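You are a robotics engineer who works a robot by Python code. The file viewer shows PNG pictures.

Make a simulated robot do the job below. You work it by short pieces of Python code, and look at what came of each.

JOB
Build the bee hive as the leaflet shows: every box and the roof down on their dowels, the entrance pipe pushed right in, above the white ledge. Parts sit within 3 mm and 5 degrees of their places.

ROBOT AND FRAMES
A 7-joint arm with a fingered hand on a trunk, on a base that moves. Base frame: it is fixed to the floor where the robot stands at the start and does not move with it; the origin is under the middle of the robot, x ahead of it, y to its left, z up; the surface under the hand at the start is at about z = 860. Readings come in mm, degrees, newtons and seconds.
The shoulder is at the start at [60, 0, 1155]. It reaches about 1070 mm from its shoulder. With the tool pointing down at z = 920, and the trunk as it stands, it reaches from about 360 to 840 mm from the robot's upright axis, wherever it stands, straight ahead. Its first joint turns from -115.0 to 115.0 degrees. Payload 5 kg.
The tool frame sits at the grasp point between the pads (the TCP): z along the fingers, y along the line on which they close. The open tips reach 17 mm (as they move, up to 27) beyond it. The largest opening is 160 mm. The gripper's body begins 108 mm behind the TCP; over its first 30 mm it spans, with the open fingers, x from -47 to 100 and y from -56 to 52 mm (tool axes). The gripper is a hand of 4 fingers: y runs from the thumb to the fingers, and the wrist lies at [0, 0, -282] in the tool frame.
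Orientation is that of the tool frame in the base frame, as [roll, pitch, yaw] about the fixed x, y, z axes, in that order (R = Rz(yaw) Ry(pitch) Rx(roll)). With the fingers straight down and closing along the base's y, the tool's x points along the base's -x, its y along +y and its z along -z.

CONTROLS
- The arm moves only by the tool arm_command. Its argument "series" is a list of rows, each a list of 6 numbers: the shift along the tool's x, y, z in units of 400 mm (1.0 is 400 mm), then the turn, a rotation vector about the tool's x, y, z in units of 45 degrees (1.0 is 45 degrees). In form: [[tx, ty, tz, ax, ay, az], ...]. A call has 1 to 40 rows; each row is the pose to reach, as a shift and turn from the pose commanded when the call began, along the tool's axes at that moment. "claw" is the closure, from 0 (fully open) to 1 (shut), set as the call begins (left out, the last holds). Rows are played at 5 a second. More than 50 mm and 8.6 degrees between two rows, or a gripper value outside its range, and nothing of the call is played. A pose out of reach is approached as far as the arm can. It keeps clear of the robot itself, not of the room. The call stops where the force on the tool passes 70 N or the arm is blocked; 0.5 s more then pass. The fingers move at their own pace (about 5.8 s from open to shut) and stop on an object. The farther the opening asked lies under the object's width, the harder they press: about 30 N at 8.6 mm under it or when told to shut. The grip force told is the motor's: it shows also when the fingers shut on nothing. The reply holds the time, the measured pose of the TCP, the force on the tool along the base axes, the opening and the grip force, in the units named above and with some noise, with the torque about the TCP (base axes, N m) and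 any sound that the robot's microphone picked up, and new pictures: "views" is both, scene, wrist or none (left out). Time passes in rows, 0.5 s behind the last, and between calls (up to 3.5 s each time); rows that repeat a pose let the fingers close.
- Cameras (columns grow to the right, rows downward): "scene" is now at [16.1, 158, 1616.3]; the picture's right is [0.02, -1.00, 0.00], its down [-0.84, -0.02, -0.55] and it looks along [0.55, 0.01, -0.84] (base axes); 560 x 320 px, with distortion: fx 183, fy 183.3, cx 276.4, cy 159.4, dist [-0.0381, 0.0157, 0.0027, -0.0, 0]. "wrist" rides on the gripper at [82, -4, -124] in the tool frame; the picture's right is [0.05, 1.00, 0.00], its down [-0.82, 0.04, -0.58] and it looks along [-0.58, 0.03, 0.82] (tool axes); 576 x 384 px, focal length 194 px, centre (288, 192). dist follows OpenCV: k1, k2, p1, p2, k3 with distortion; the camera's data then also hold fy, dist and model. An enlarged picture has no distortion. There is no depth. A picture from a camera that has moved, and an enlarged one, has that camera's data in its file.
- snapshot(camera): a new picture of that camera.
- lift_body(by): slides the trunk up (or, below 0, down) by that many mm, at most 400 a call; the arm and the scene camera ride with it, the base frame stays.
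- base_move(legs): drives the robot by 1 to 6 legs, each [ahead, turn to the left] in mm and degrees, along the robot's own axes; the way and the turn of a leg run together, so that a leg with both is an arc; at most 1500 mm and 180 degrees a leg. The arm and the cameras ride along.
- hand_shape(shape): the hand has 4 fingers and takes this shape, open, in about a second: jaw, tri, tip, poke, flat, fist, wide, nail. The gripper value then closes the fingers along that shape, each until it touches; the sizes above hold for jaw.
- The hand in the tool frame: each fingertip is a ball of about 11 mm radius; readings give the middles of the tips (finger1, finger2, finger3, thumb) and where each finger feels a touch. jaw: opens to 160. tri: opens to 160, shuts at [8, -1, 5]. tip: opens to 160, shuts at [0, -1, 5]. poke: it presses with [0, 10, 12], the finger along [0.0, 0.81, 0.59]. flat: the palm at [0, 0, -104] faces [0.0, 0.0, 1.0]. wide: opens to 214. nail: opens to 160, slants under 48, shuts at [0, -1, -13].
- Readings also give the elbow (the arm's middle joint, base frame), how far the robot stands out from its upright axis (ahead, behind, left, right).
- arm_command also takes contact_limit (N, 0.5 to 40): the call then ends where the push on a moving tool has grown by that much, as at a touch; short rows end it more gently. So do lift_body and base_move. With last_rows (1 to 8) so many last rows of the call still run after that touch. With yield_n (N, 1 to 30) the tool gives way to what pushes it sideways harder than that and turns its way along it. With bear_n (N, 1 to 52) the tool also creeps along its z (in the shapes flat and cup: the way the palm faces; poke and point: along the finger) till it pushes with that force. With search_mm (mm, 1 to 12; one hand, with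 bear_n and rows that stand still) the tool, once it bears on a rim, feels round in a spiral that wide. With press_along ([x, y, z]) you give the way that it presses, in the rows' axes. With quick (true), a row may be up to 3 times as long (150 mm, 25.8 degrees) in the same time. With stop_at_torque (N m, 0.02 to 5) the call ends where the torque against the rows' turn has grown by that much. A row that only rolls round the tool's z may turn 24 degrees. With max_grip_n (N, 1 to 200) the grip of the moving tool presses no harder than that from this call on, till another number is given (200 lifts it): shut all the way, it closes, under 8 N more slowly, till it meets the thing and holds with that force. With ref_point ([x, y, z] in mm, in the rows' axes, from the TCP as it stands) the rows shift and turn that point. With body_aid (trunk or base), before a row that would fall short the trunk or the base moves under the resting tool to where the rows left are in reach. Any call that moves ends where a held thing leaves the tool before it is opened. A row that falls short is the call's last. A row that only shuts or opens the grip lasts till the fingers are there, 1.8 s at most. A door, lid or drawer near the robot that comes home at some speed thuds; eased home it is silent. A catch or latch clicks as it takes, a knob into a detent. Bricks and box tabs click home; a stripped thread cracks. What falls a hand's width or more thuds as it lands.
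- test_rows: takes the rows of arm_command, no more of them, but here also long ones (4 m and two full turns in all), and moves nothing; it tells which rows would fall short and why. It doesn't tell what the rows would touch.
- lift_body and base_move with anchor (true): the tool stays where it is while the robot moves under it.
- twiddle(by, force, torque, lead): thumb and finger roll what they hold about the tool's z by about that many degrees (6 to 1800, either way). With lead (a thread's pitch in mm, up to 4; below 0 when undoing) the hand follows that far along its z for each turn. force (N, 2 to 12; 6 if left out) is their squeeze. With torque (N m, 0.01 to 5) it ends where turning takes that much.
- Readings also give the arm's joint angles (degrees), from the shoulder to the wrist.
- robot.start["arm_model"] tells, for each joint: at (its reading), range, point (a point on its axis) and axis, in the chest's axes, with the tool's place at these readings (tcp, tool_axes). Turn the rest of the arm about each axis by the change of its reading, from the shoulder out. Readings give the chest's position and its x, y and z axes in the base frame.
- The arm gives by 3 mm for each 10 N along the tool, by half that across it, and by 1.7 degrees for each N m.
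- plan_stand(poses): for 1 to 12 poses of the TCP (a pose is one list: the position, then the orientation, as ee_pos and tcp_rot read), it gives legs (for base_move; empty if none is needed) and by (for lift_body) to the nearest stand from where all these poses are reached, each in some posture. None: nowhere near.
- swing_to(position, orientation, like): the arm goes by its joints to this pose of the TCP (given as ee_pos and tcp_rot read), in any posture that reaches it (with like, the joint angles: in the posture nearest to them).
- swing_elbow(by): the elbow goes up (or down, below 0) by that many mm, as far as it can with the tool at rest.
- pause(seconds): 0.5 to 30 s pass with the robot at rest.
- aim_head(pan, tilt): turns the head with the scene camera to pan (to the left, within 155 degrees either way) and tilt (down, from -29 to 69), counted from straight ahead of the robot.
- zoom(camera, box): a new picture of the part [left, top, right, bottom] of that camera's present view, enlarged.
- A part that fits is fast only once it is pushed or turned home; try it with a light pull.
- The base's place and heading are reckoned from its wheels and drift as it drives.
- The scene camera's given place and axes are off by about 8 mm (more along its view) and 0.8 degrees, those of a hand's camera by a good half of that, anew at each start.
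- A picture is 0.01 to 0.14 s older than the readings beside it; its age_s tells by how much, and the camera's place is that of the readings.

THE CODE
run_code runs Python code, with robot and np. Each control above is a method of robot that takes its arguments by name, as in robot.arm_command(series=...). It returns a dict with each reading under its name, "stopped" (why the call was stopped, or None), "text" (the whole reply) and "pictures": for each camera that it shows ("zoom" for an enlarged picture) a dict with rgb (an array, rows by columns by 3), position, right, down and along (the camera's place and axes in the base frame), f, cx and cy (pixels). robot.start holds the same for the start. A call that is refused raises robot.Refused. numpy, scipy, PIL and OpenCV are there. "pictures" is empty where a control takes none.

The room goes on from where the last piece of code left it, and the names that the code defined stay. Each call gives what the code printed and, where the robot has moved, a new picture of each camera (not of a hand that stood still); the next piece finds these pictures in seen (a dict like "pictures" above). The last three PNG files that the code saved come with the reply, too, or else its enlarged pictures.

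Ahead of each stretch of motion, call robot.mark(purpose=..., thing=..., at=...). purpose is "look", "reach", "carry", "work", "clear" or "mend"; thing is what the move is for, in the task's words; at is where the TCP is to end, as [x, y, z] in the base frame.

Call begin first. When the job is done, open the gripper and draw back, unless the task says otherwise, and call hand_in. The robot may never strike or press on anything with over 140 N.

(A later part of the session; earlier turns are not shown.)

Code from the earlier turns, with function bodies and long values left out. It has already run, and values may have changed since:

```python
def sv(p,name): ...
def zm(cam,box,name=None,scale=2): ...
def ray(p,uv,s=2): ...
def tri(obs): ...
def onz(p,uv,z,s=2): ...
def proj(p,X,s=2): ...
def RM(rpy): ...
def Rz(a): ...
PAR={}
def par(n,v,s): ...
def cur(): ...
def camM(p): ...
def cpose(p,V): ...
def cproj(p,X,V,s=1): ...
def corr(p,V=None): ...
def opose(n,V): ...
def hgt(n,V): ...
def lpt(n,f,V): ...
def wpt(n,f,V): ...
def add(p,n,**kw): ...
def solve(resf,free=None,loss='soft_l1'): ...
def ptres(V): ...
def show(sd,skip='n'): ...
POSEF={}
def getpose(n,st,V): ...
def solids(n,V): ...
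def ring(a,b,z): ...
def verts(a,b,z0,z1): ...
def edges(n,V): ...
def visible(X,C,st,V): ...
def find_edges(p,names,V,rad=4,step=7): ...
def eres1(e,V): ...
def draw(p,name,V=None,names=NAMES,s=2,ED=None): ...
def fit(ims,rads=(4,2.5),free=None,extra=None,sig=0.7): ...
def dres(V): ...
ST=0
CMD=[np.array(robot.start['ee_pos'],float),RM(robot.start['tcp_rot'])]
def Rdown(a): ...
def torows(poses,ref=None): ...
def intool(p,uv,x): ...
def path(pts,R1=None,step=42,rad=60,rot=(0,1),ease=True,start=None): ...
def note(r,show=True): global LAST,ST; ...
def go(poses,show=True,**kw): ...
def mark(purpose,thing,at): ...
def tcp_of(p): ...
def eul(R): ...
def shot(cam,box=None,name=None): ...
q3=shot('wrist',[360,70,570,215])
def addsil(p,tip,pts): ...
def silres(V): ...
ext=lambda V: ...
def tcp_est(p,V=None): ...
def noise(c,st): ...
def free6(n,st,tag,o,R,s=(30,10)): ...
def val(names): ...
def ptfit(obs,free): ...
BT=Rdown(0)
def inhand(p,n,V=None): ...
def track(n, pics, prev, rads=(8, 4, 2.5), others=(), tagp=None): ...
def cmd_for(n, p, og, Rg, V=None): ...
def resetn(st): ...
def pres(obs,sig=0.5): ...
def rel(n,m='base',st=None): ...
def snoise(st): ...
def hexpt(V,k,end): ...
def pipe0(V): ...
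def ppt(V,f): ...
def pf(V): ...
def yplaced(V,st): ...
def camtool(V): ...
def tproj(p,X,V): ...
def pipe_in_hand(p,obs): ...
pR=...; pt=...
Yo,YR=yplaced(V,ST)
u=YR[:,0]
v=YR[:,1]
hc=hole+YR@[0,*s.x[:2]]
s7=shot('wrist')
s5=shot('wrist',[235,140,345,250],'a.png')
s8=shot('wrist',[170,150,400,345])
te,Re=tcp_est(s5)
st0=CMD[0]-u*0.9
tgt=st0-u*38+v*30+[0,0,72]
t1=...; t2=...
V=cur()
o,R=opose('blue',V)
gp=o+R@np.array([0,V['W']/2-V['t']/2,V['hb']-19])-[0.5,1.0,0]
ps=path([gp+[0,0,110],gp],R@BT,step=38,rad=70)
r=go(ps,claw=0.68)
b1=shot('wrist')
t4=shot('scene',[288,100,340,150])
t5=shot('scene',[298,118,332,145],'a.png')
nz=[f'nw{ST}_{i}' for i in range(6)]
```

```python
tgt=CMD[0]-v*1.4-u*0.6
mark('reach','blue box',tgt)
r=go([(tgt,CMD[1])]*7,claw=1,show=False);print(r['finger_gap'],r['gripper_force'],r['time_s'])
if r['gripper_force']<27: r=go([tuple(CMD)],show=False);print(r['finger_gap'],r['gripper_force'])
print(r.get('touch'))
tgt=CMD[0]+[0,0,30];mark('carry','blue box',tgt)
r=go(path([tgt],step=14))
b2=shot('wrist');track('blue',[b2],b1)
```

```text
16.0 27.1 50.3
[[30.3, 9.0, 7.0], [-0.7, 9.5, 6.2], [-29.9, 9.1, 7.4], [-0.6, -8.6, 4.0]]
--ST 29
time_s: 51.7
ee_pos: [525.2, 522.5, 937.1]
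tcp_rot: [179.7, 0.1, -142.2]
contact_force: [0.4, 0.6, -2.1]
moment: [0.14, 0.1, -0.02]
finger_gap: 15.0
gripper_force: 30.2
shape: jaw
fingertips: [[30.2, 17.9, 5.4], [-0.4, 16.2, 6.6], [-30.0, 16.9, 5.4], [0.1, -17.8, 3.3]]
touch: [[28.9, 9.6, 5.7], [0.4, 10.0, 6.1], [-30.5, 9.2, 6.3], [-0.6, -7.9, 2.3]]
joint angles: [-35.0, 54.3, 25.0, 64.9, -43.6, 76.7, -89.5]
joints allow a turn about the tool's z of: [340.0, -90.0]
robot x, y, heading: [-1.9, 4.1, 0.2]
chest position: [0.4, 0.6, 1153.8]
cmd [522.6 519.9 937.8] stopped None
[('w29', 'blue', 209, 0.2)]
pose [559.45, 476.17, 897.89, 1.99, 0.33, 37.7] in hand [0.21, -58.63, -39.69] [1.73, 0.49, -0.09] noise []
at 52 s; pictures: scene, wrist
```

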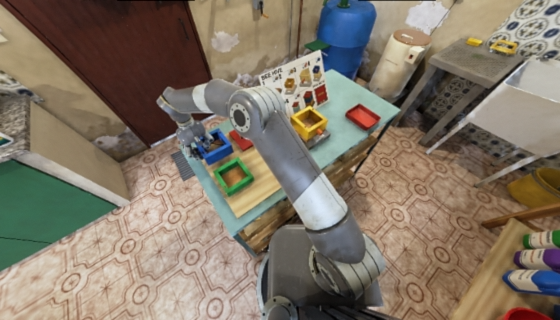

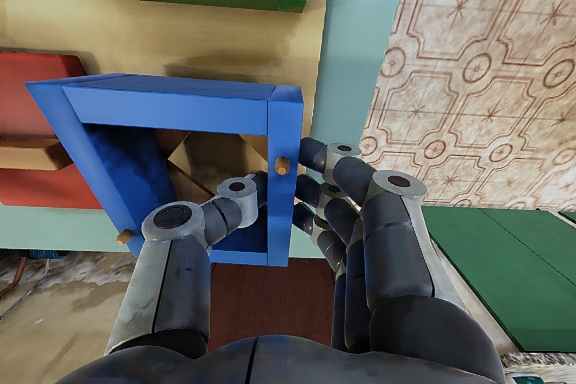

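```python
fit([(t1,['yel']),(t2,['yel','base']),(t4,['yel','base']),(t5,['yel','base'])],rads=(4,2.5),free=['_ya','_yb','_yr']+[f'nw26_{i}' for i in range(6)]+snoise(27));print(val(['_ya','_yb','_yr']))
V=cur();Yo,YR=yplaced(V,ST)
tgt,Rt=cmd_for('blue',b2,Yo+[0,0,V['hy']+16],YR);print(tgt,eul(Rt),tcp_est(b2)[0]-CMD[0])
tgt=tgt+[1,1,0]
ps=path([CMD[0]+[0,0,50]-v*25-u*15,tgt+v*200+u*20+[0,0,22],tgt+[0,0,22],tgt],Rt,step=34,rad=[45,90,20],rot=(0,0.6));print(len(ps))
mark('carry','blue box',tgt)
r=go(ps)
b3=shot('wrist');b4=shot('wrist',[10,0,320,280]);b5=shot('scene',[283,85,348,150]);b6=shot('wrist',[95,50,315,110])
track('blue',[b3,b4],b2);rel('blue','yel')
draw(b6,'a.png');draw(b5,'b.png')
```

```text
[('w26', 'yel', 100, 0.12), ('w26', 'yel', 247, 0.13), ('w26', 'base', 44, 0.59), ('s27', 'yel', 195, 0.13), ('s27', 'base', 49, 0.19), ('s27', 'yel', 216, 0.19), ('s27', 'base', 84, 0.37)]
[0.25, 0.48, 0.04]
[ 669.9   49.6 1022.9] [-178.     0.3 -141.8] [0.8 2.3 0. ]
18
--ST 30
time_s: 55.7
ee_pos: [669.8, 53.2, 1021.6]
tcp_rot: [-177.9, 0.3, -142.0]
contact_force: [0.3, -0.4, -2.9]
moment: [0.14, 0.11, -0.04]
finger_gap: 15.0
gripper_force: 29.3
shape: jaw
fingertips: [[30.2, 17.9, 5.4], [-0.4, 16.2, 6.6], [-30.0, 16.9, 5.4], [0.1, -17.8, 3.3]]
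touch: [[29.7, 10.2, 6.7], [0.2, 10.2, 6.1], [-30.5, 8.9, 6.3], [0.0, -8.1, 3.4]]
joint angles: [9.6, 34.3, 21.7, 86.1, -35.6, 71.8, -132.0]
joints allow a turn about the tool's z of: [360.0, -50.0]
robot x, y, heading: [-1.9, 4.1, 0.2]
chest position: [0.3, 0.2, 1153.8]
cmd [ 670.9   50.6 1022.9] stopped None
[('w30', 'blue', 207, 0.3), ('w30', 'blue', 274, 0.33)]
pose [708.63, 3.24, 984.73, -0.24, 0.19, 37.98] in hand [0.22, -58.57, -40.03] [2.03, 0.45, -0.08] noise []
blue on yel [-0.83, -1.88, 15.71] [-0.24, 0.19, -0.05]
at 56 s; pictures: scene, wrist, a.png, b.png
```

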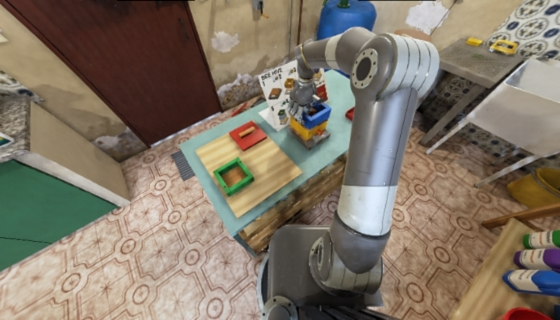

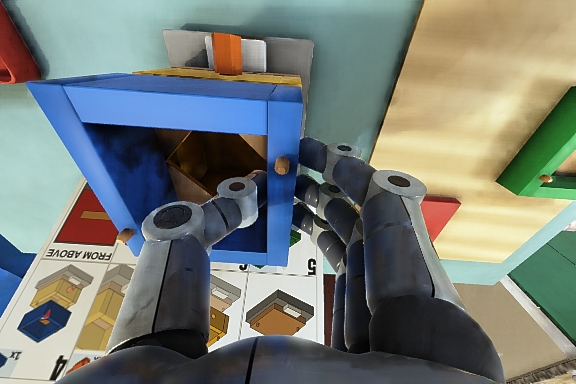

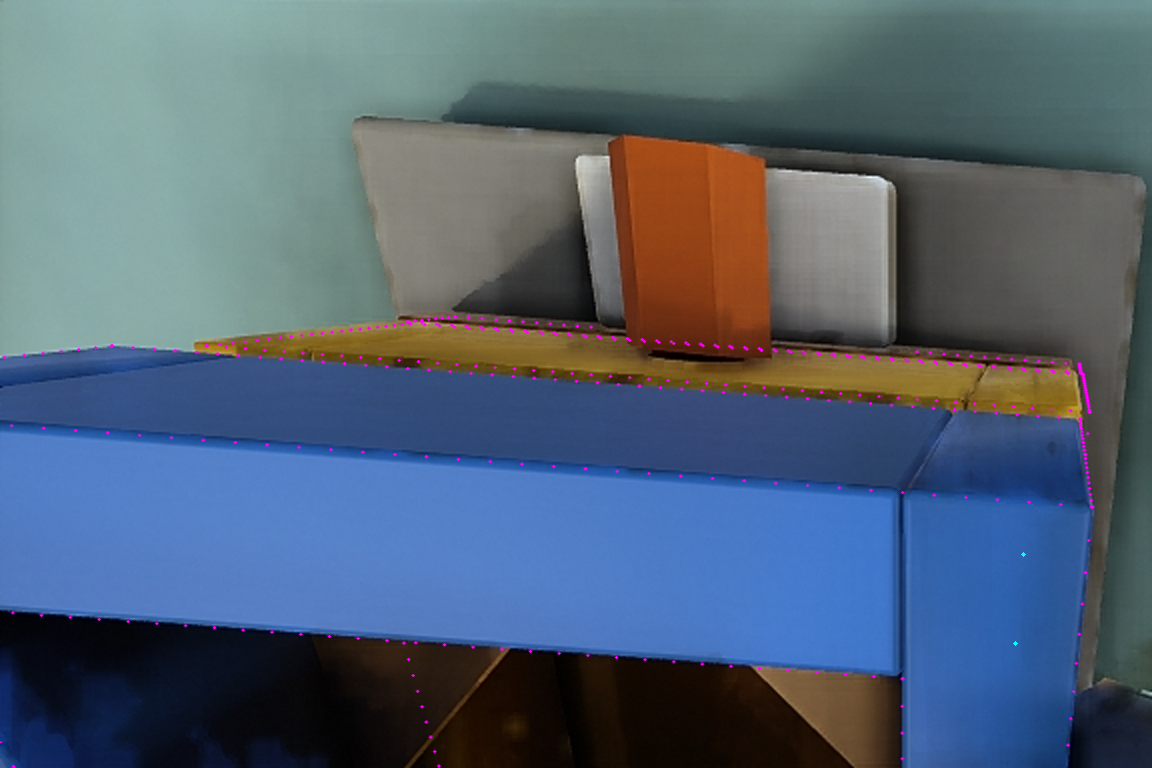

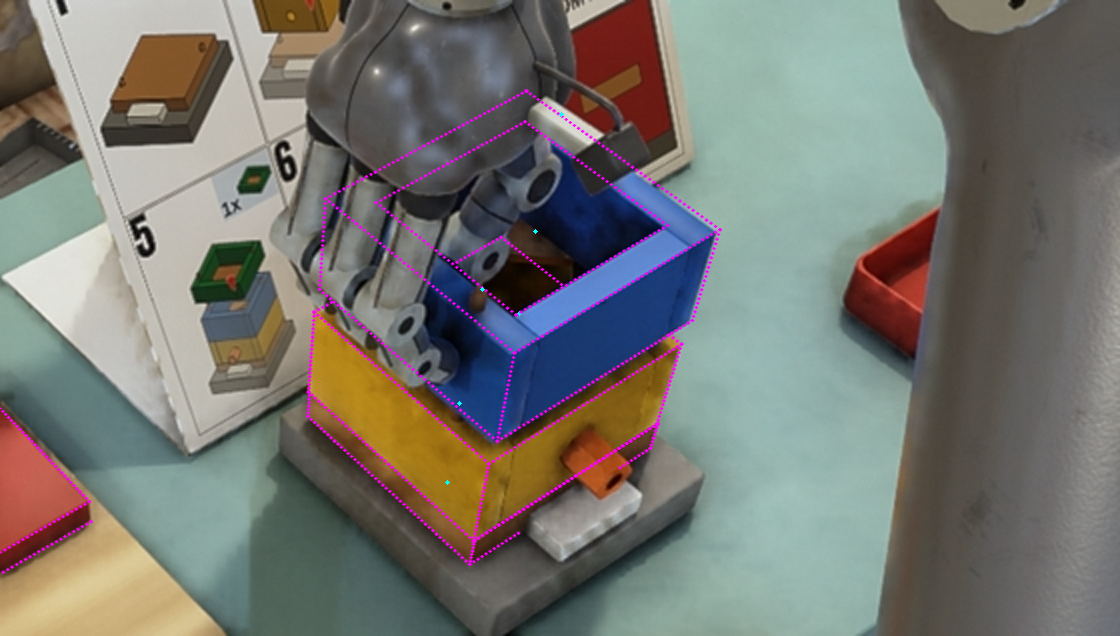

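```python
fr=[f'_blue30_{i}' for i in range(6)];nz=[f'nw30_{i}' for i in range(6)]
ob=[(b6,'yel','tFR',(191,342)),(b6,'yel','tFL',(1083,402))]
fit([(b3,['blue']),(b4,['blue'])],rads=(6,),free=fr+nz,extra=pres(ob,0.5));print(val(nz));rel('blue','yel')
fit([(b3,['blue']),(b4,['blue']),(b5,['blue','yel'])],rads=(5,2.5),free=fr+nz+snoise(30),extra=pres(ob,0.5));print(val(nz),val(snoise(30)),pres(ob,1)(cur()));rel('blue','yel')
draw(b6,'a.png')
```

```text
[('w30', 'blue', 201, 0.36), ('w30', 'blue', 268, 0.33)]
[0.27, 1.52, -1.14, 0.1, 0.03, -0.29]
blue on yel [0.08, -0.94, 14.58] [-0.09, 0.18, -0.32]
[('w30', 'blue', 208, 0.31), ('w30', 'blue', 274, 0.33), ('s30', 'blue', 85, 0.16), ('s30', 'yel', 71, 0.15)]
[-0.35, 1.22, -1.8, -0.0, -0.03, -0.02] [-0.18, -0.07, -0.22, -0.0, 0.01, 0.0] [-0.2  0.2  0.1  3.6]
blue on yel [-0.32, -0.8, 13.96] [-0.27, 0.16, -0.07]
at 56 s; pictures: a.png
```

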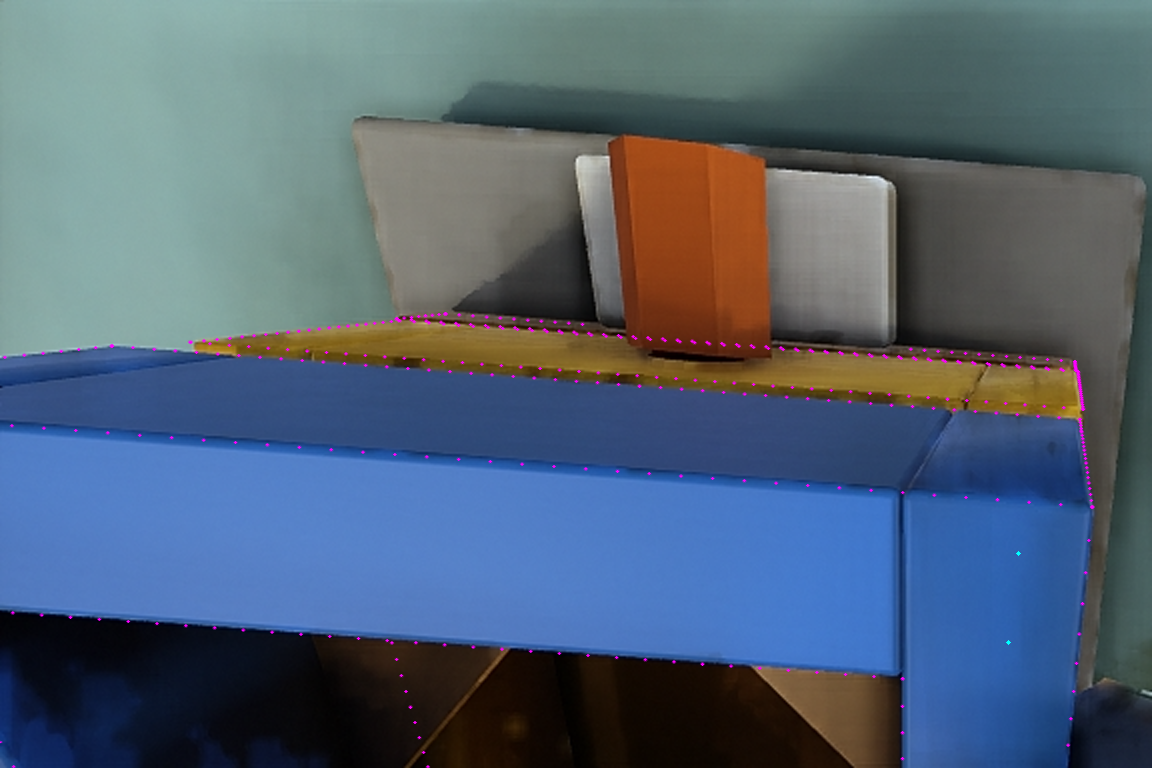

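```python
V=cur();tgt,Rt=cmd_for('blue',b3,Yo+[0,0,V['hy']]+0.2*u,YR);seat=tgt.copy();print(tgt)
mark('carry','blue box',tgt)
r=go([(tgt+[0,0,z],Rt) for z in (12,9,6,3,0,-3,-6)],contact_limit=16)
b7=shot('wrist');b8=shot('scene',[283,85,348,150]);b9=shot('scene',[296,108,336,146],'a.png')
track('blue',[b7],b3)
fr=[f'_blue{ST}_{i}' for i in range(6)];nz=[f'nw{ST}_{i}' for i in range(6)]
fit([(b7,['blue']),(b8,['blue','yel'])],rads=(5,2.5),free=fr+nz+snoise(ST));print(val(nz));rel('blue','yel')
```

```text
[ 670.8   51.3 1009.2]
--ST 31
time_s: 57.3
ee_pos: [670.9, 51.6, 1007.5]
tcp_rot: [-178.0, 0.6, -142.0]
contact_force: [-1.3, -0.4, 7.8]
moment: [0.13, 0.07, 0.04]
finger_gap: 14.8
gripper_force: 30.0
shape: jaw
fingertips: [[30.0, 16.0, 5.5], [-0.4, 16.2, 6.6], [-30.0, 16.9, 5.4], [0.1, -17.8, 3.3]]
touch: [[30.3, 9.8, 6.4], [0.0, 8.2, 6.9], [-29.8, 8.7, 5.7], [-0.2, -9.7, 2.6]]
joint angles: [9.7, 35.3, 21.6, 86.8, -35.3, 69.7, -131.0]
joints allow a turn about the tool's z of: [360.0, -50.0]
robot x, y, heading: [-1.9, 4.1, 0.2]
chest position: [-0.2, 0.2, 1154.0]
cmd [ 670.8   51.3 1003.2] stopped None
[('w31', 'blue', 208, 0.29)]
pose [708.48, 4.73, 970.63, -0.06, 0.2, 37.97] in hand [0.29, -58.68, -39.77] [2.01, 0.63, -0.02] noise []
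[('w31', 'blue', 208, 0.29), ('s31', 'blue', 79, 0.08), ('s31', 'yel', 60, 0.25)]
[-0.46, 0.11, -1.08, 0.05, 0.01, 0.01]
blue on yel [-0.24, -0.08, 0.54] [-0.0, 0.16, -0.04]
at 57 s; pictures: scene, wrist, a.png
```

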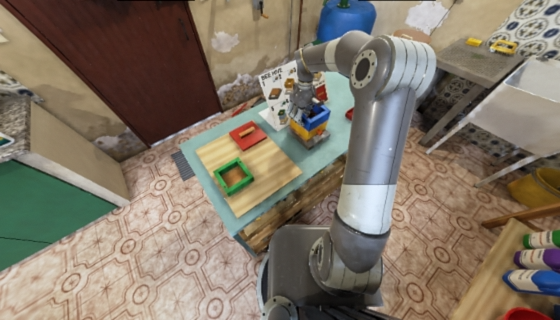

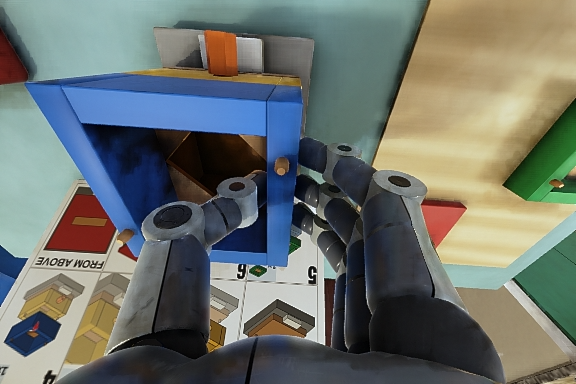

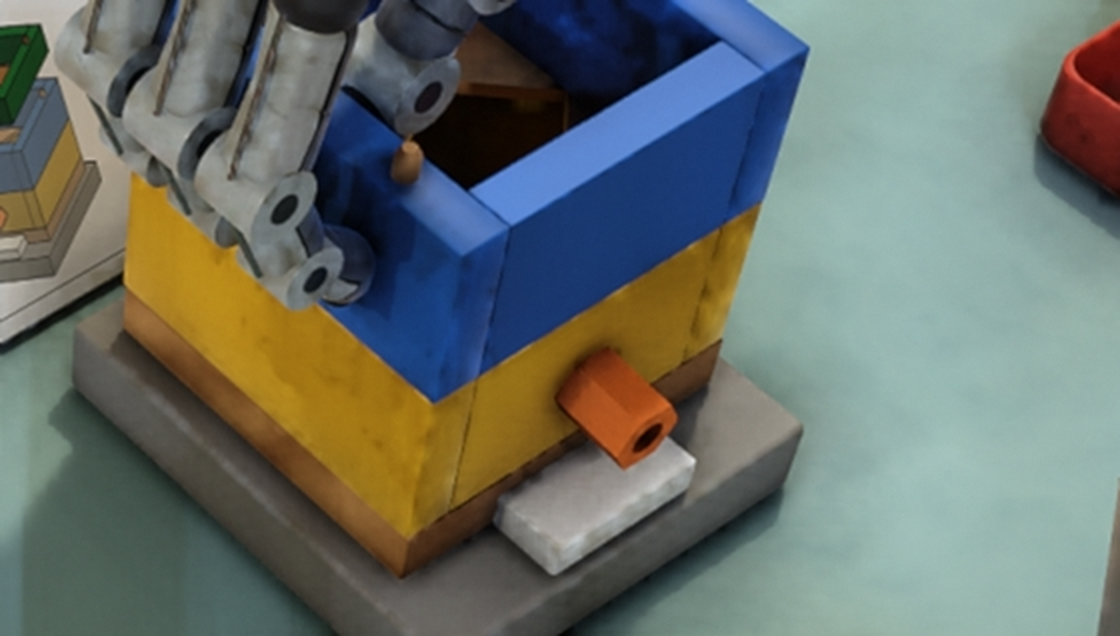

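```python
V=cur();o,R=opose('green',V);c=corr(q3);fl=[]
for uv in ((727,242),(527,556)):
    o_,d=ray(c,uv);ol=R.T@(o_-o);dl=R.T@d;x=ol+dl*(V['W']/2-V['t']-ol[1])/dl[1];print('floor',x);fl.append(x[2])
gz=max(V['hg']-13,max(fl)+18+4);print(gz)
gp=o+R@np.array([0,V['W']/2-V['t']/2+0.5,gz])-[1.0,2.2,0]
par('_ba',0,0.6);par('_bb',0,0.6);par('_br',0,0.3)
def bplaced(V,st):
    o,R=yplaced(V,st);return o+R@np.array([V['_ba'],V['_bb'],V['hy']+0.3]),R@Rz(V['_br'])
POSEF[('blue',32)]=bplaced
mark('clear','blue box',seat+[0,0,70])
r=go([(seat+[0,0,z],CMD[1]) for z in (-3.5,-2)],claw=0.68,show=False);print(r['finger_gap'],r['gripper_force'],r['contact_force'])
if r['gripper_force']<3 and gz<33:
    mark('reach','green box',gp)
    ps=path([seat+[0,0,78],gp+[0,0,135],gp],R@BT,step=40,rad=[36,90],rot=(0.15,0.8));print(len(ps))
    r=go(ps)
    c1=shot('wrist');c2=shot('scene',[285,90,345,150]);c3=shot('scene',[290,98,340,146],'a.png')
    nz=[f'nw{ST}_{i}' for i in range(6)];fit([(c1,['green'])],rads=(7,4,2.5),free=nz);print(val(nz),inhand(c1,'green'))
    fit([(c2,['blue','yel']),(c3,['blue','yel'])],rads=(4,2.5),free=['_ba','_bb','_br']+snoise(ST));print(val(['_ba','_bb','_br']))
```

```text
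floor [-40.1  50.2   4.2]
floor [39.8 50.2  4.3]
26.275411984483668
27.5 0.1 [-0.1, 0.4, -0.4]
18
--ST 33
time_s: 62.4
ee_pos: [378.5, 411.9, 893.6]
tcp_rot: [179.8, 0.0, -142.2]
contact_force: [-0.4, -0.6, -0.3]
moment: [-0.03, 0.03, 0.03]
finger_gap: 50.8
gripper_force: 0.0
shape: jaw
fingertips: [[30.7, 36.1, 6.4], [1.1, 36.0, 5.6], [-30.8, 35.9, 6.8], [0.5, -38.0, 4.2]]
joint angles: [-29.3, 36.3, 28.3, 108.3, -37.5, 48.3, -68.6]
joints allow a turn about the tool's z of: [330.0, -120.0]
robot x, y, heading: [-1.9, 4.1, 0.2]
chest position: [0.3, 0.4, 1153.8]
cmd [379.3 410.1 893.9] stopped None
[('w33', 'green', 174, 0.32)]
[-1.33, -0.79, -0.51, 0.05, 0.01, -0.22] (array([  2.5, -60.1, -25.6]), array([-0.1,  0.1,  0.2]))
[('s33', 'blue', 4, 0.09), ('s33', 'blue', 4, 0.13)]
[0.16, -0.17, 0.08]
at 62 s; pictures: scene, wrist, a.png
```

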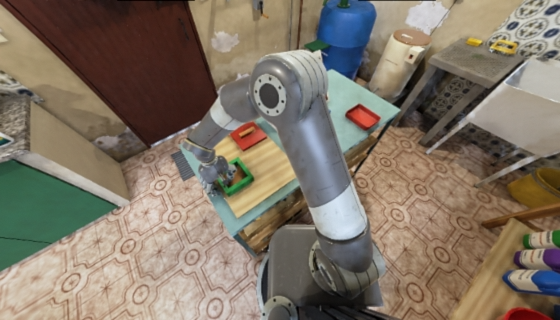

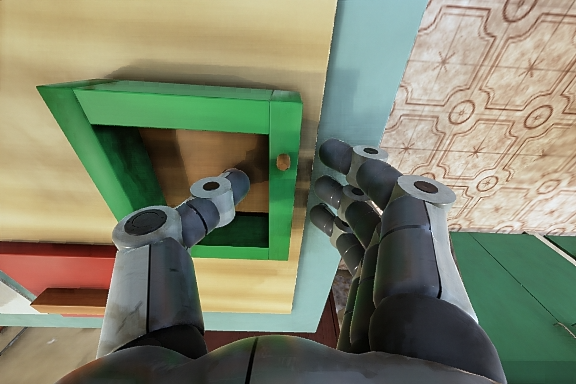

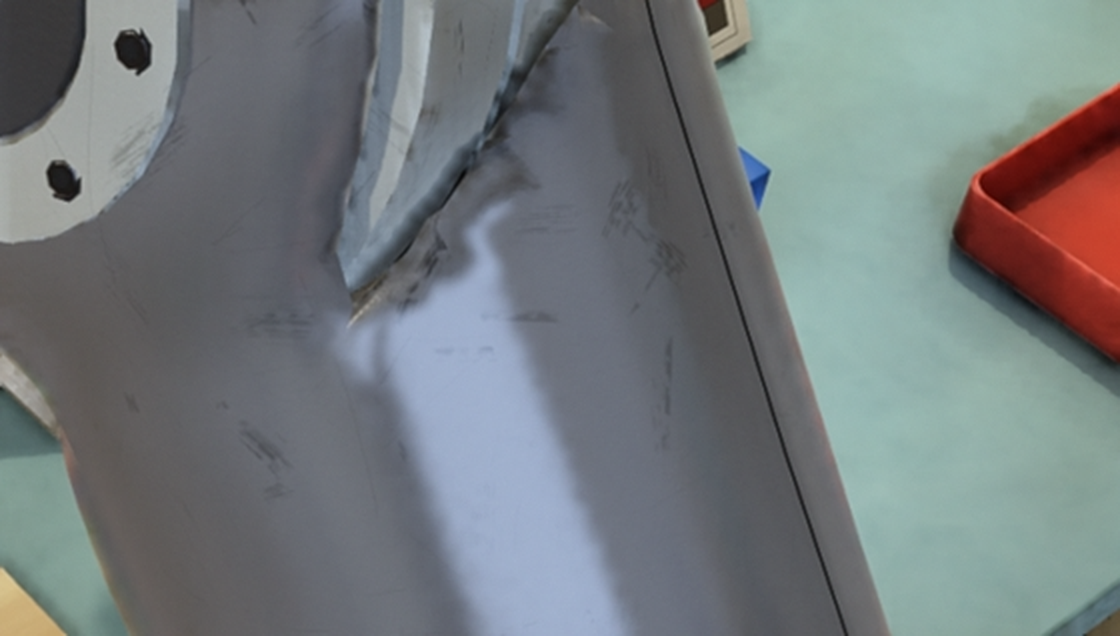

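```python
tgt=CMD[0]+u*2.2-v*0.4
mark('reach','green box',tgt)
r=go([(tgt,CMD[1])]*7,claw=1,show=False);print(r['finger_gap'],r['gripper_force'],r.get('touch'))
c4=shot('wrist');track('green',[c4],c1)
if r['gripper_force']>22:
    V=cur();Bl,BlR=bplaced(V,ST)
    tgt,Rt=cmd_for('green',c4,Bl+[0,0,V['hb']+19],BlR@RM([-1.5,-0.2,0]));print(tgt,eul(Rt),tcp_est(c4)[0]-CMD[0])
    tgt=tgt+[0,1,0]
    ps=path([CMD[0]+[0,0,90],tgt+v*185+[0,0,22],tgt+[0,0,22],tgt],Rt,step=34,rad=[70,80,20],rot=(0.15,0.7));print(len(ps))
    mark('carry','green box',tgt)
    r=go(ps)
    c5=shot('wrist');c6=shot('wrist',[10,0,320,280]);c7=shot('scene',[283,80,353,150]);c8=shot('wrist',[85,50,315,115])
    track('green',[c5,c6],c4,rads=(10,6,4,2.5));rel('green','blue')
    draw(c8,'a.png');draw(c7,'b.png')
```

```text
15.3 20.9 [[29.6, 8.3, 7.2], None, None, [-0.5, -9.1, 4.7]]
[('w34', 'green', 170, 0.33)]
pose [419.44, 364.69, 867.8, -0.28, -0.09, 37.98] in hand [0.07, -60.73, -26.31] [-0.32, -0.06, 0.31] noise []
at 64 s; pictures: scene, wrist
```

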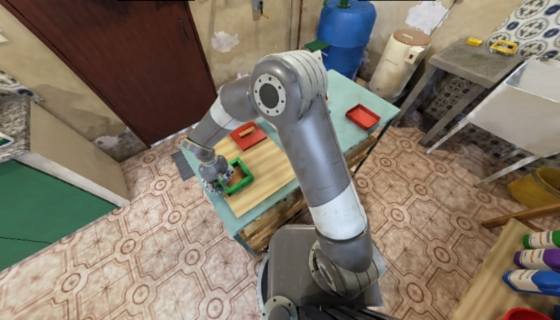

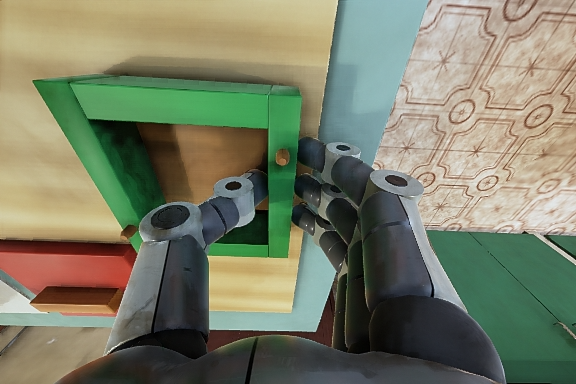

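```python
tgt=CMD[0]+[0,0,25];mark('carry','green box',tgt)
r=go([(CMD[0]+[0,0,z],CMD[1]) for z in (0.5,5,13,21,25)])
c4b=shot('wrist');track('green',[c4b],c4)
```

```text
--ST 35
time_s: 66.0
ee_pos: [380.5, 411.0, 919.5]
tcp_rot: [-179.9, 0.2, -142.2]
contact_force: [0.4, 0.8, -2.0]
moment: [0.09, 0.07, 0.01]
finger_gap: 13.6
gripper_force: 30.7
shape: jaw
fingertips: [[30.1, 16.6, 6.8], [0.5, 16.0, 6.5], [-30.0, 16.5, 6.2], [-0.4, -18.0, 3.7]]
touch: [[30.0, 9.6, 5.7], [0.2, 9.7, 5.7], [-30.2, 8.8, 5.8], [0.3, -9.4, 3.6]]
joint angles: [-28.4, 33.9, 29.5, 107.7, -36.9, 51.6, -70.9]
joints allow a turn about the tool's z of: [350.0, -110.0]
robot x, y, heading: [-1.9, 4.1, 0.2]
chest position: [0.4, 0.5, 1153.8]
cmd [381.2 411.1 918.9] stopped None
[('w35', 'green', 188, 0.3)]
pose [417.77, 363.36, 893.29, 0.38, 0.77, 37.76] in hand [-0.79, -59.76, -25.92] [0.5, 0.82, 0.01] noise []
at 66 s; pictures: scene, wrist
```

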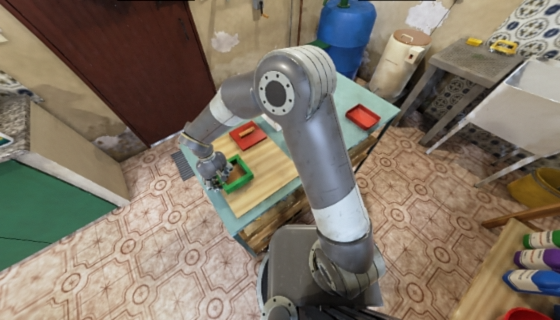

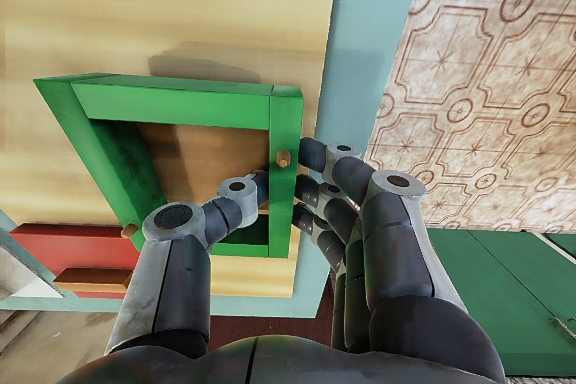

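```python
V=cur();Bl,BlR=bplaced(V,ST)
tgt,Rt=cmd_for('green',c4b,Bl+[0,0,V['hb']+18],BlR);print(tgt,eul(Rt),tcp_est(c4b)[0]-CMD[0])
ps=path([CMD[0]+[0,0,60]-v*12,tgt+v*185+[0,0,22],tgt+[0,0,22],tgt],Rt,step=34,rad=[55,80,20],rot=(0.1,0.7));print(len(ps))
mark('carry','green box',tgt)
r=go(ps)
c5=shot('wrist');c6=shot('wrist',[10,0,320,280]);c7=shot('scene',[283,80,353,150]);c8=shot('wrist',[85,50,315,115])
track('green',[c5,c6],c4b,rads=(8,4,2.5));rel('green','blue')
draw(c8,'a.png');draw(c7,'b.png');draw(c6,'c.png')
```

```text
[ 671.2   52.7 1071.8] [-179.6    0.8 -141.8] [0.5 0.  0.2]
18
--ST 36
time_s: 70.0
ee_pos: [670.6, 52.7, 1071.7]
tcp_rot: [-179.7, 0.8, -142.0]
contact_force: [-0.7, -0.8, -2.2]
moment: [0.09, 0.03, -0.01]
finger_gap: 13.5
gripper_force: 29.6
shape: jaw
fingertips: [[30.1, 16.6, 6.8], [0.5, 16.0, 6.5], [-30.0, 16.5, 6.2], [-0.4, -18.0, 3.7]]
touch: [[29.0, 9.6, 6.2], [0.7, 9.2, 6.4], [-29.7, 8.2, 6.1], [-0.2, -8.9, 4.2]]
joint angles: [11.0, 32.2, 23.2, 82.0, -35.8, 80.0, -136.9]
joints allow a turn about the tool's z of: [360.0, -40.0]
robot x, y, heading: [-1.9, 4.1, 0.2]
chest position: [0.2, 0.2, 1153.8]
cmd [ 671.2   52.7 1071.8] stopped None
[('w36', 'green', 197, 0.28), ('w36', 'green', 261, 0.31)]
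pose [706.43, 4.84, 1047.67, 0.58, -0.03, 37.54] in hand [-1.14, -59.69, -26.12] [0.99, 0.73, -0.28] noise []
green on blue [-1.73, 0.91, 19.14] [0.58, -0.03, -0.57]
at 70 s; pictures: scene, wrist, a.png, b.png, c.png
```

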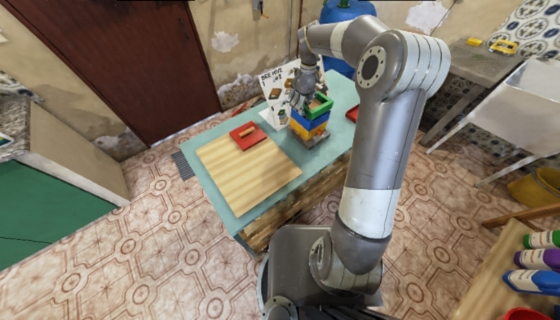

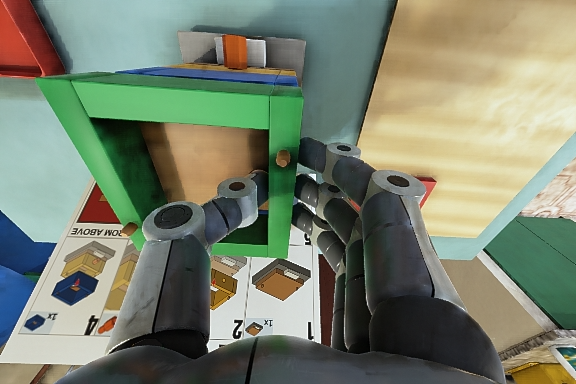

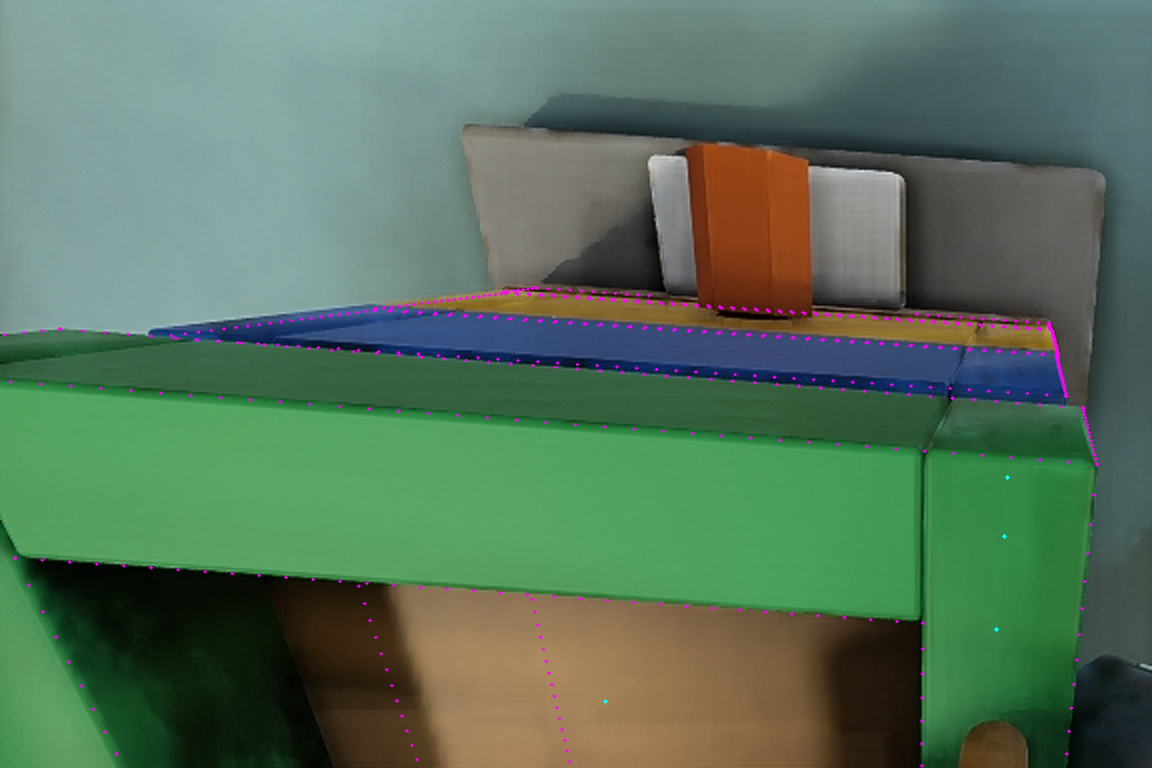

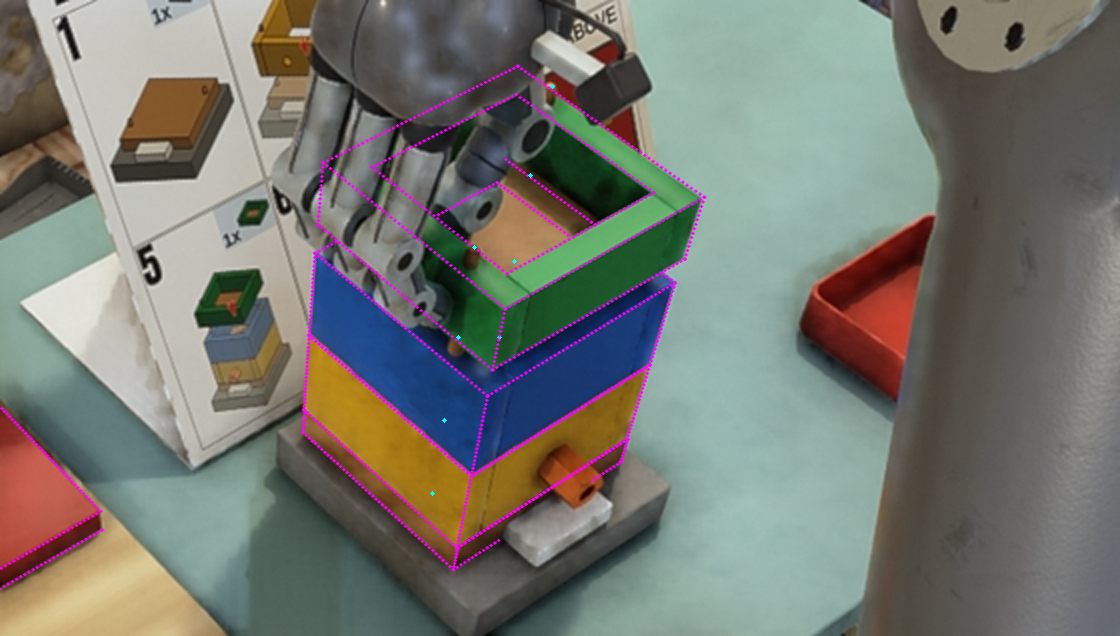

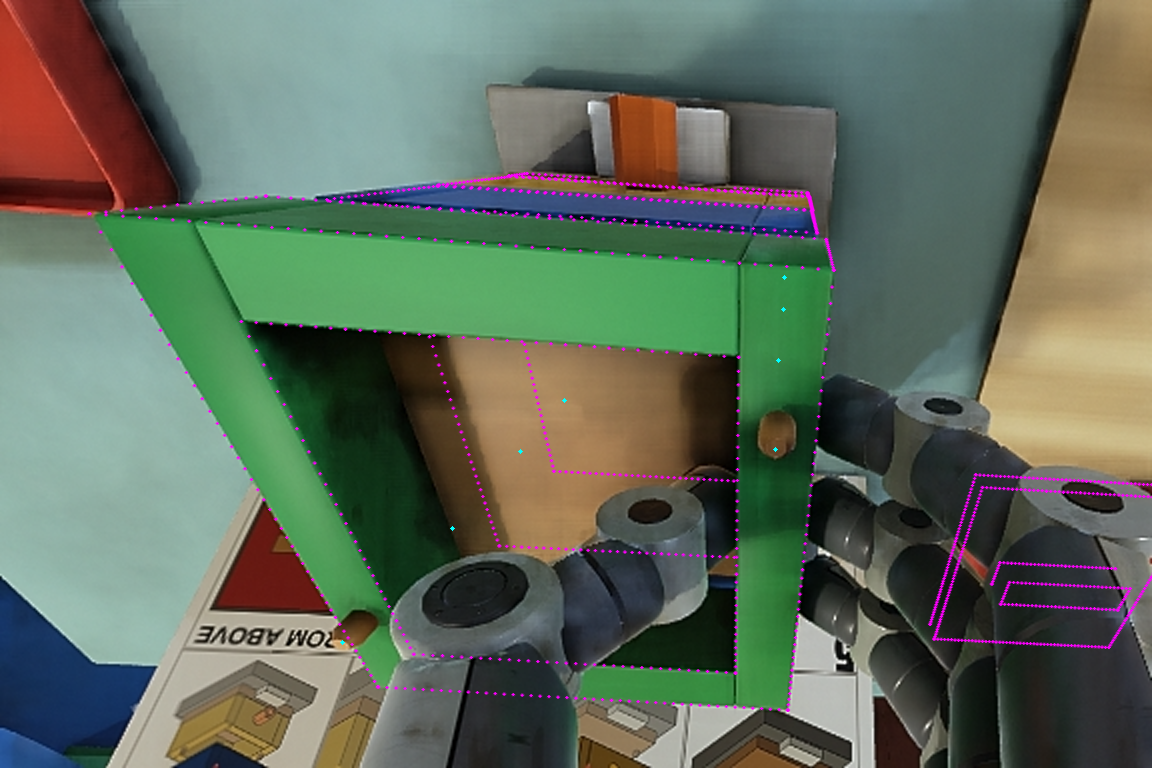

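```python
fr=[f'_green36_{i}' for i in range(6)];nz=[f'nw36_{i}' for i in range(6)]
ob=[(c8,'blue','tFR',(146,329)),(c8,'blue','tFL',(1067,390))]
fit([(c5,['green']),(c6,['green'])],rads=(5,),free=fr+nz,extra=pres(ob,0.5));print(val(nz));rel('green','blue')
c9=shot('scene',[288,85,338,128])
fit([(c5,['green']),(c6,['green']),(c7,['green','blue','yel']),(c9,['green','blue'])],rads=(5,2.5),free=fr+nz+snoise(36)+['_ba','_bb','_br'],extra=pres(ob,0.5));print(val(nz),val(snoise(36)),val(['_ba','_bb','_br']),pres(ob,1)(cur()));rel('green','blue')
draw(c8,'a.png');draw(c9,'b.png')
```

```text
[('w36', 'green', 194, 0.32), ('w36', 'green', 259, 0.34)]
[0.75, 0.51, -1.41, 0.04, -0.01, 0.06]
green on blue [-0.68, 0.99, 17.77] [0.59, -0.09, -0.52]
[('w36', 'green', 197, 0.27), ('w36', 'green', 261, 0.31), ('s36', 'green', 85, 0.17), ('s36', 'blue', 72, 0.14), ('s36', 'yel', 67, 0.26), ('s36', 'green', 136, 0.28), ('s36', 'blue', 99, 0.23)]
[0.26, 0.61, -2.08, -0.05, -0.16, 0.02] [-0.3, -0.01, -0.58, 0.01, 0.01, -0.01] [0.03, -0.19, 0.09] [-0.1  0.6  0.2  0.3]
green on blue [-0.76, 0.88, 17.28] [0.39, -0.13, -0.57]
at 70 s; pictures: a.png, b.png
```

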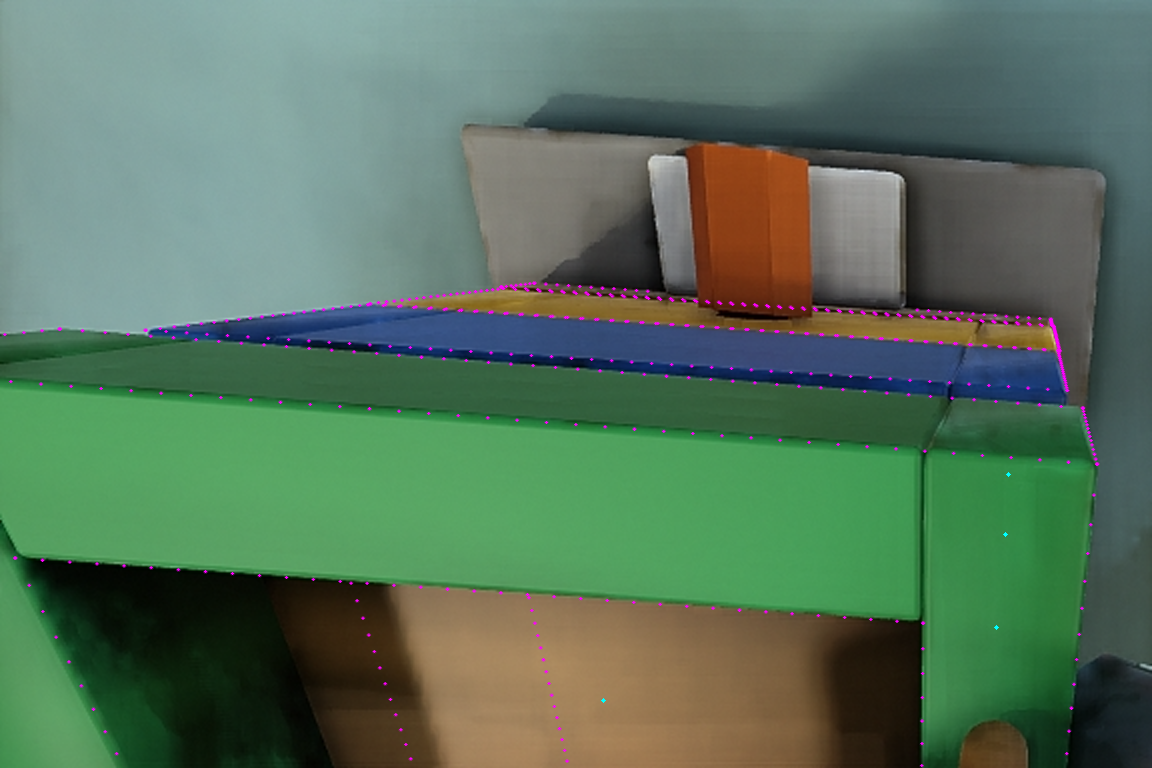

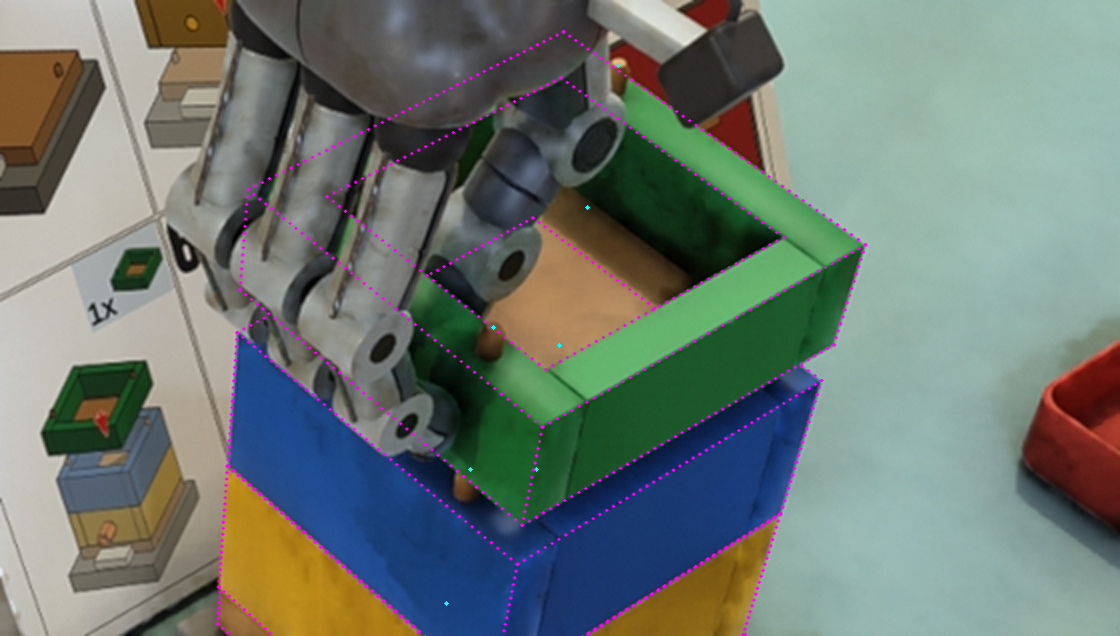

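```python
V=cur();Bl,BlR=bplaced(V,ST);tgt,Rt=cmd_for('green',c5,Bl+[0,0,V['hb']],BlR);seat=tgt.copy();print(tgt)
mark('carry','green box',tgt)
r=go([(tgt+[0,0,z],Rt) for z in (14,10,6.5,3,0,-3,-6)],contact_limit=16)
d1=shot('wrist');d2=shot('scene',[283,80,353,150]);d3=shot('scene',[290,92,340,135],'a.png')
track('green',[d1],c5)
fr=[f'_green{ST}_{i}' for i in range(6)];nz=[f'nw{ST}_{i}' for i in range(6)]
fit([(d1,['green']),(d2,['green','blue','yel']),(d3,['green','blue'])],rads=(5,2.5),free=fr+nz+snoise(ST));print(val(nz));rel('green','blue')
V=cur();o,R=opose('roof',V)
for da in (90,-90):
    Rr=R@Rz(da)@BT
    ps=[(CMD[0]+[0,0,70],CMD[1]),(o+[0,0,160],Rr),(o+[0,0,35],Rr),(o+[0,0,160],Rr),(Bl+[0,0,175],Rr),(Bl+[0,0,130],Rr)]
    print(da,robot.test_rows(series=torows(ps))['text'])
```

```text
[ 671.8   52.2 1054.1]
--ST 37
time_s: 71.6
ee_pos: [671.2, 52.1, 1054.8]
tcp_rot: [-179.2, 0.8, -141.7]
contact_force: [0.4, 0.0, 12.2]
moment: [0.03, 0.08, -0.01]
finger_gap: 13.9
gripper_force: 29.9
shape: jaw
fingertips: [[30.1, 16.6, 6.8], [0.5, 16.0, 6.5], [-30.0, 16.5, 6.2], [-0.4, -18.0, 3.7]]
touch: [[30.2, 9.7, 6.1], [0.1, 9.4, 6.2], [-29.8, 9.4, 5.4], [0.1, -9.6, 3.8]]
joint angles: [10.8, 33.2, 23.0, 83.1, -35.8, 77.2, -135.7]
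joints allow a turn about the tool's z of: [360.0, -40.0]
robot x, y, heading: [-1.9, 4.1, 0.2]
chest position: [-0.4, 0.4, 1156.1]
cmd [ 671.8   52.2 1048.1] stopped None
[('w37', 'green', 200, 0.32)]
pose [708.48, 4.78, 1029.27, -0.02, 0.26, 38.14] in hand [-1.26, -59.81, -25.67] [0.91, 0.98, -0.26] noise []
[('w37', 'green', 199, 0.32), ('s37', 'green', 82, 0.18), ('s37', 'blue', 59, 0.16), ('s37', 'yel', 66, 0.26), ('s37', 'green', 130, 0.24), ('s37', 'blue', 99, 0.41)]
[-0.61, 0.44, 0.37, -0.01, -0.05, -0.07]
green on blue [-0.16, 0.07, 1.12] [-0.17, 0.17, -0.08]
90 would fall short: row 2, 3, 4, 5, 6 (row 2: joint 7 at its end (1 is at the shoulder); short by 86.0 mm and 26.0 degrees; another posture of the arm reaches the last pose; with body_aid the robot looks for a place from which the rows are in reach)
fingertips at the last pose, as now bent (base frame): [[713.0, -28.0, 1094.0], [695.0, -5.0, 1094.0], [676.0, 19.0, 1094.0], [722.0, 17.0, 1096.0]]
-90 every row is in reach
fingertips at the last pose, as now bent (base frame): [[703.0, 40.0, 1094.0], [722.0, 16.0, 1094.0], [740.0, -8.0, 1094.0], [694.0, -5.0, 1096.0]]
at 72 s; pictures: scene, wrist, a.png
```

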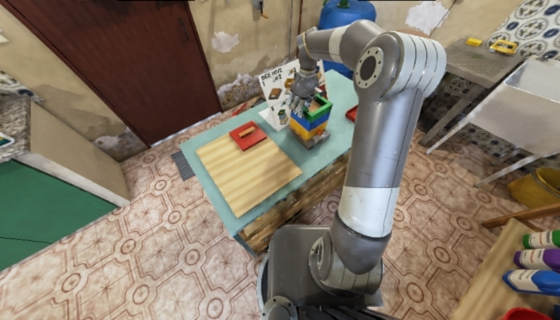

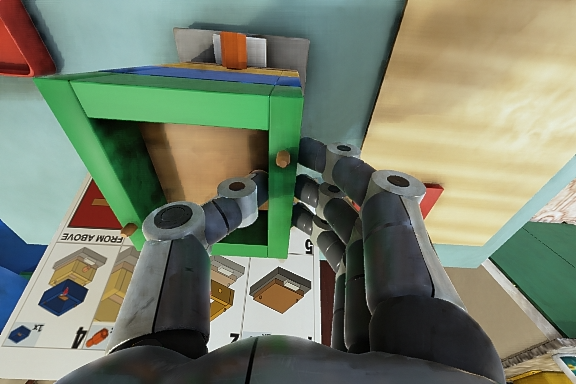

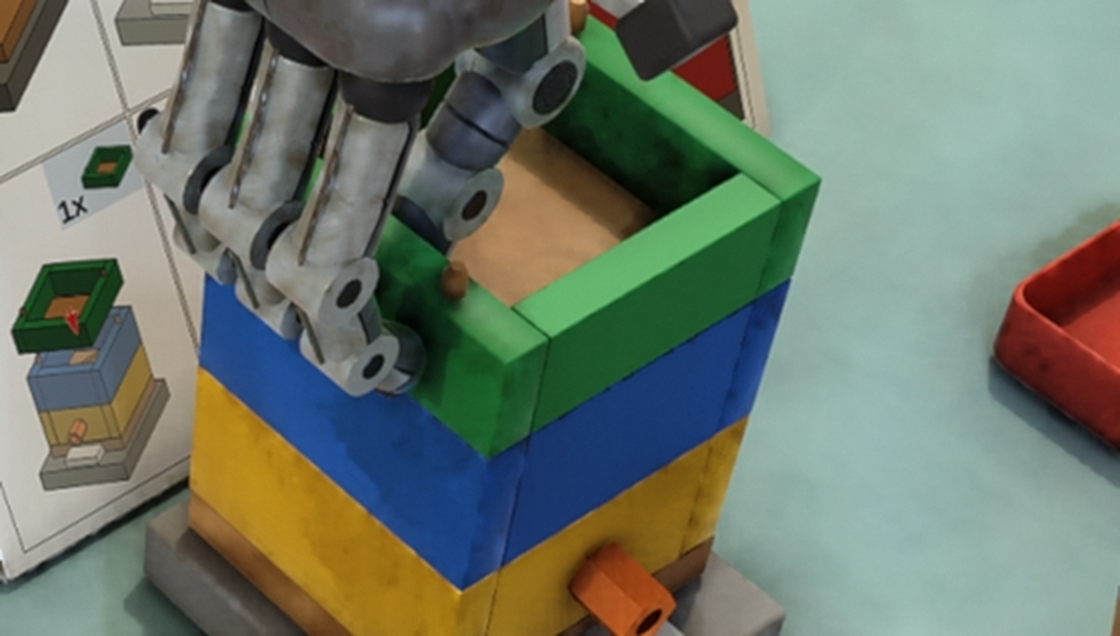

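```python
par('_ga',0,0.6);par('_gb',0,0.6);par('_gr',0,0.3);par('_gz',0.8,0.7)
def gplaced(V,st):
    o,R=bplaced(V,st);return o+R@np.array([V['_ga'],V['_gb'],V['hb']+V['_gz']]),R@Rz(V['_gr'])
POSEF[('green',38)]=gplaced
V=cur();o,R=opose('roof',V);Rr=R@Rz(-90)@BT
gp=np.array([o[0],o[1],903.6])+u*0.8-[0.3,1.2,0]
mark('clear','green box',seat+[0,0,65])
r=go([(seat+[0,0,z],CMD[1]) for z in (-2.5,0)],claw=0.7,show=False);print(r['finger_gap'],r['gripper_force'],r['contact_force'])
if r['gripper_force']<3:
    wp=np.r_[(Bl+u*75+v*220)[:2],1105]
    ps=path([seat+[0,0,70],wp,gp+[0,0,105],gp],Rr,step=34,rad=[30,70,60],rot=(0.13,0.85));print(len(ps))
    t=robot.test_rows(series=torows(ps));print(t['text'])
    if 'every row is in reach' in t['text']:
        mark('reach','roof',gp)
        r=go(ps)
        e1=shot('wrist');e2=shot('scene',[283,85,348,150],'a.png')
        nz=[f'nw{ST}_{i}' for i in range(6)];fit([(e1,['roof'])],rads=(6,4,2.5),free=nz);print(val(nz),inhand(e1,'roof'))
        draw(e1,'b.png')
```

```text
27.0 0.2 [0.7, -0.3, 0.0]
18
every row is in reach
fingertips at the last pose, as now bent (base frame): [[677.0, 367.0, 898.0], [695.0, 344.0, 898.0], [713.0, 320.0, 898.0], [653.0, 311.0, 900.0]]
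--ST 39
time_s: 76.6
ee_pos: [676.9, 329.1, 904.2]
tcp_rot: [179.9, 0.1, 127.9]
contact_force: [-0.2, 0.5, -0.3]
moment: [0.0, 0.03, -0.04]
finger_gap: 48.1
gripper_force: 0.1
shape: jaw
fingertips: [[30.0, 33.9, 5.7], [0.1, 34.3, 5.6], [-30.3, 34.5, 5.6], [0.9, -35.9, 3.5]]
joint angles: [-23.1, 54.6, 9.1, 65.6, -28.1, 70.9, -24.9]
joints allow a turn about the tool's z of: [260.0, -160.0]
robot x, y, heading: [-1.9, 4.1, 0.2]
chest position: [0.2, 0.1, 1155.1]
cmd [673.9 327.2 903.6] stopped None
[('w39', 'roof', 143, 0.25)]
[2.05, -0.09, 0.39, 0.19, 0.06, -0.02] (array([ -1.4,  -3.7, -36.7]), array([-0.2,  0.1, 90.1]))
at 77 s; pictures: scene, wrist, a.png, b.png
```

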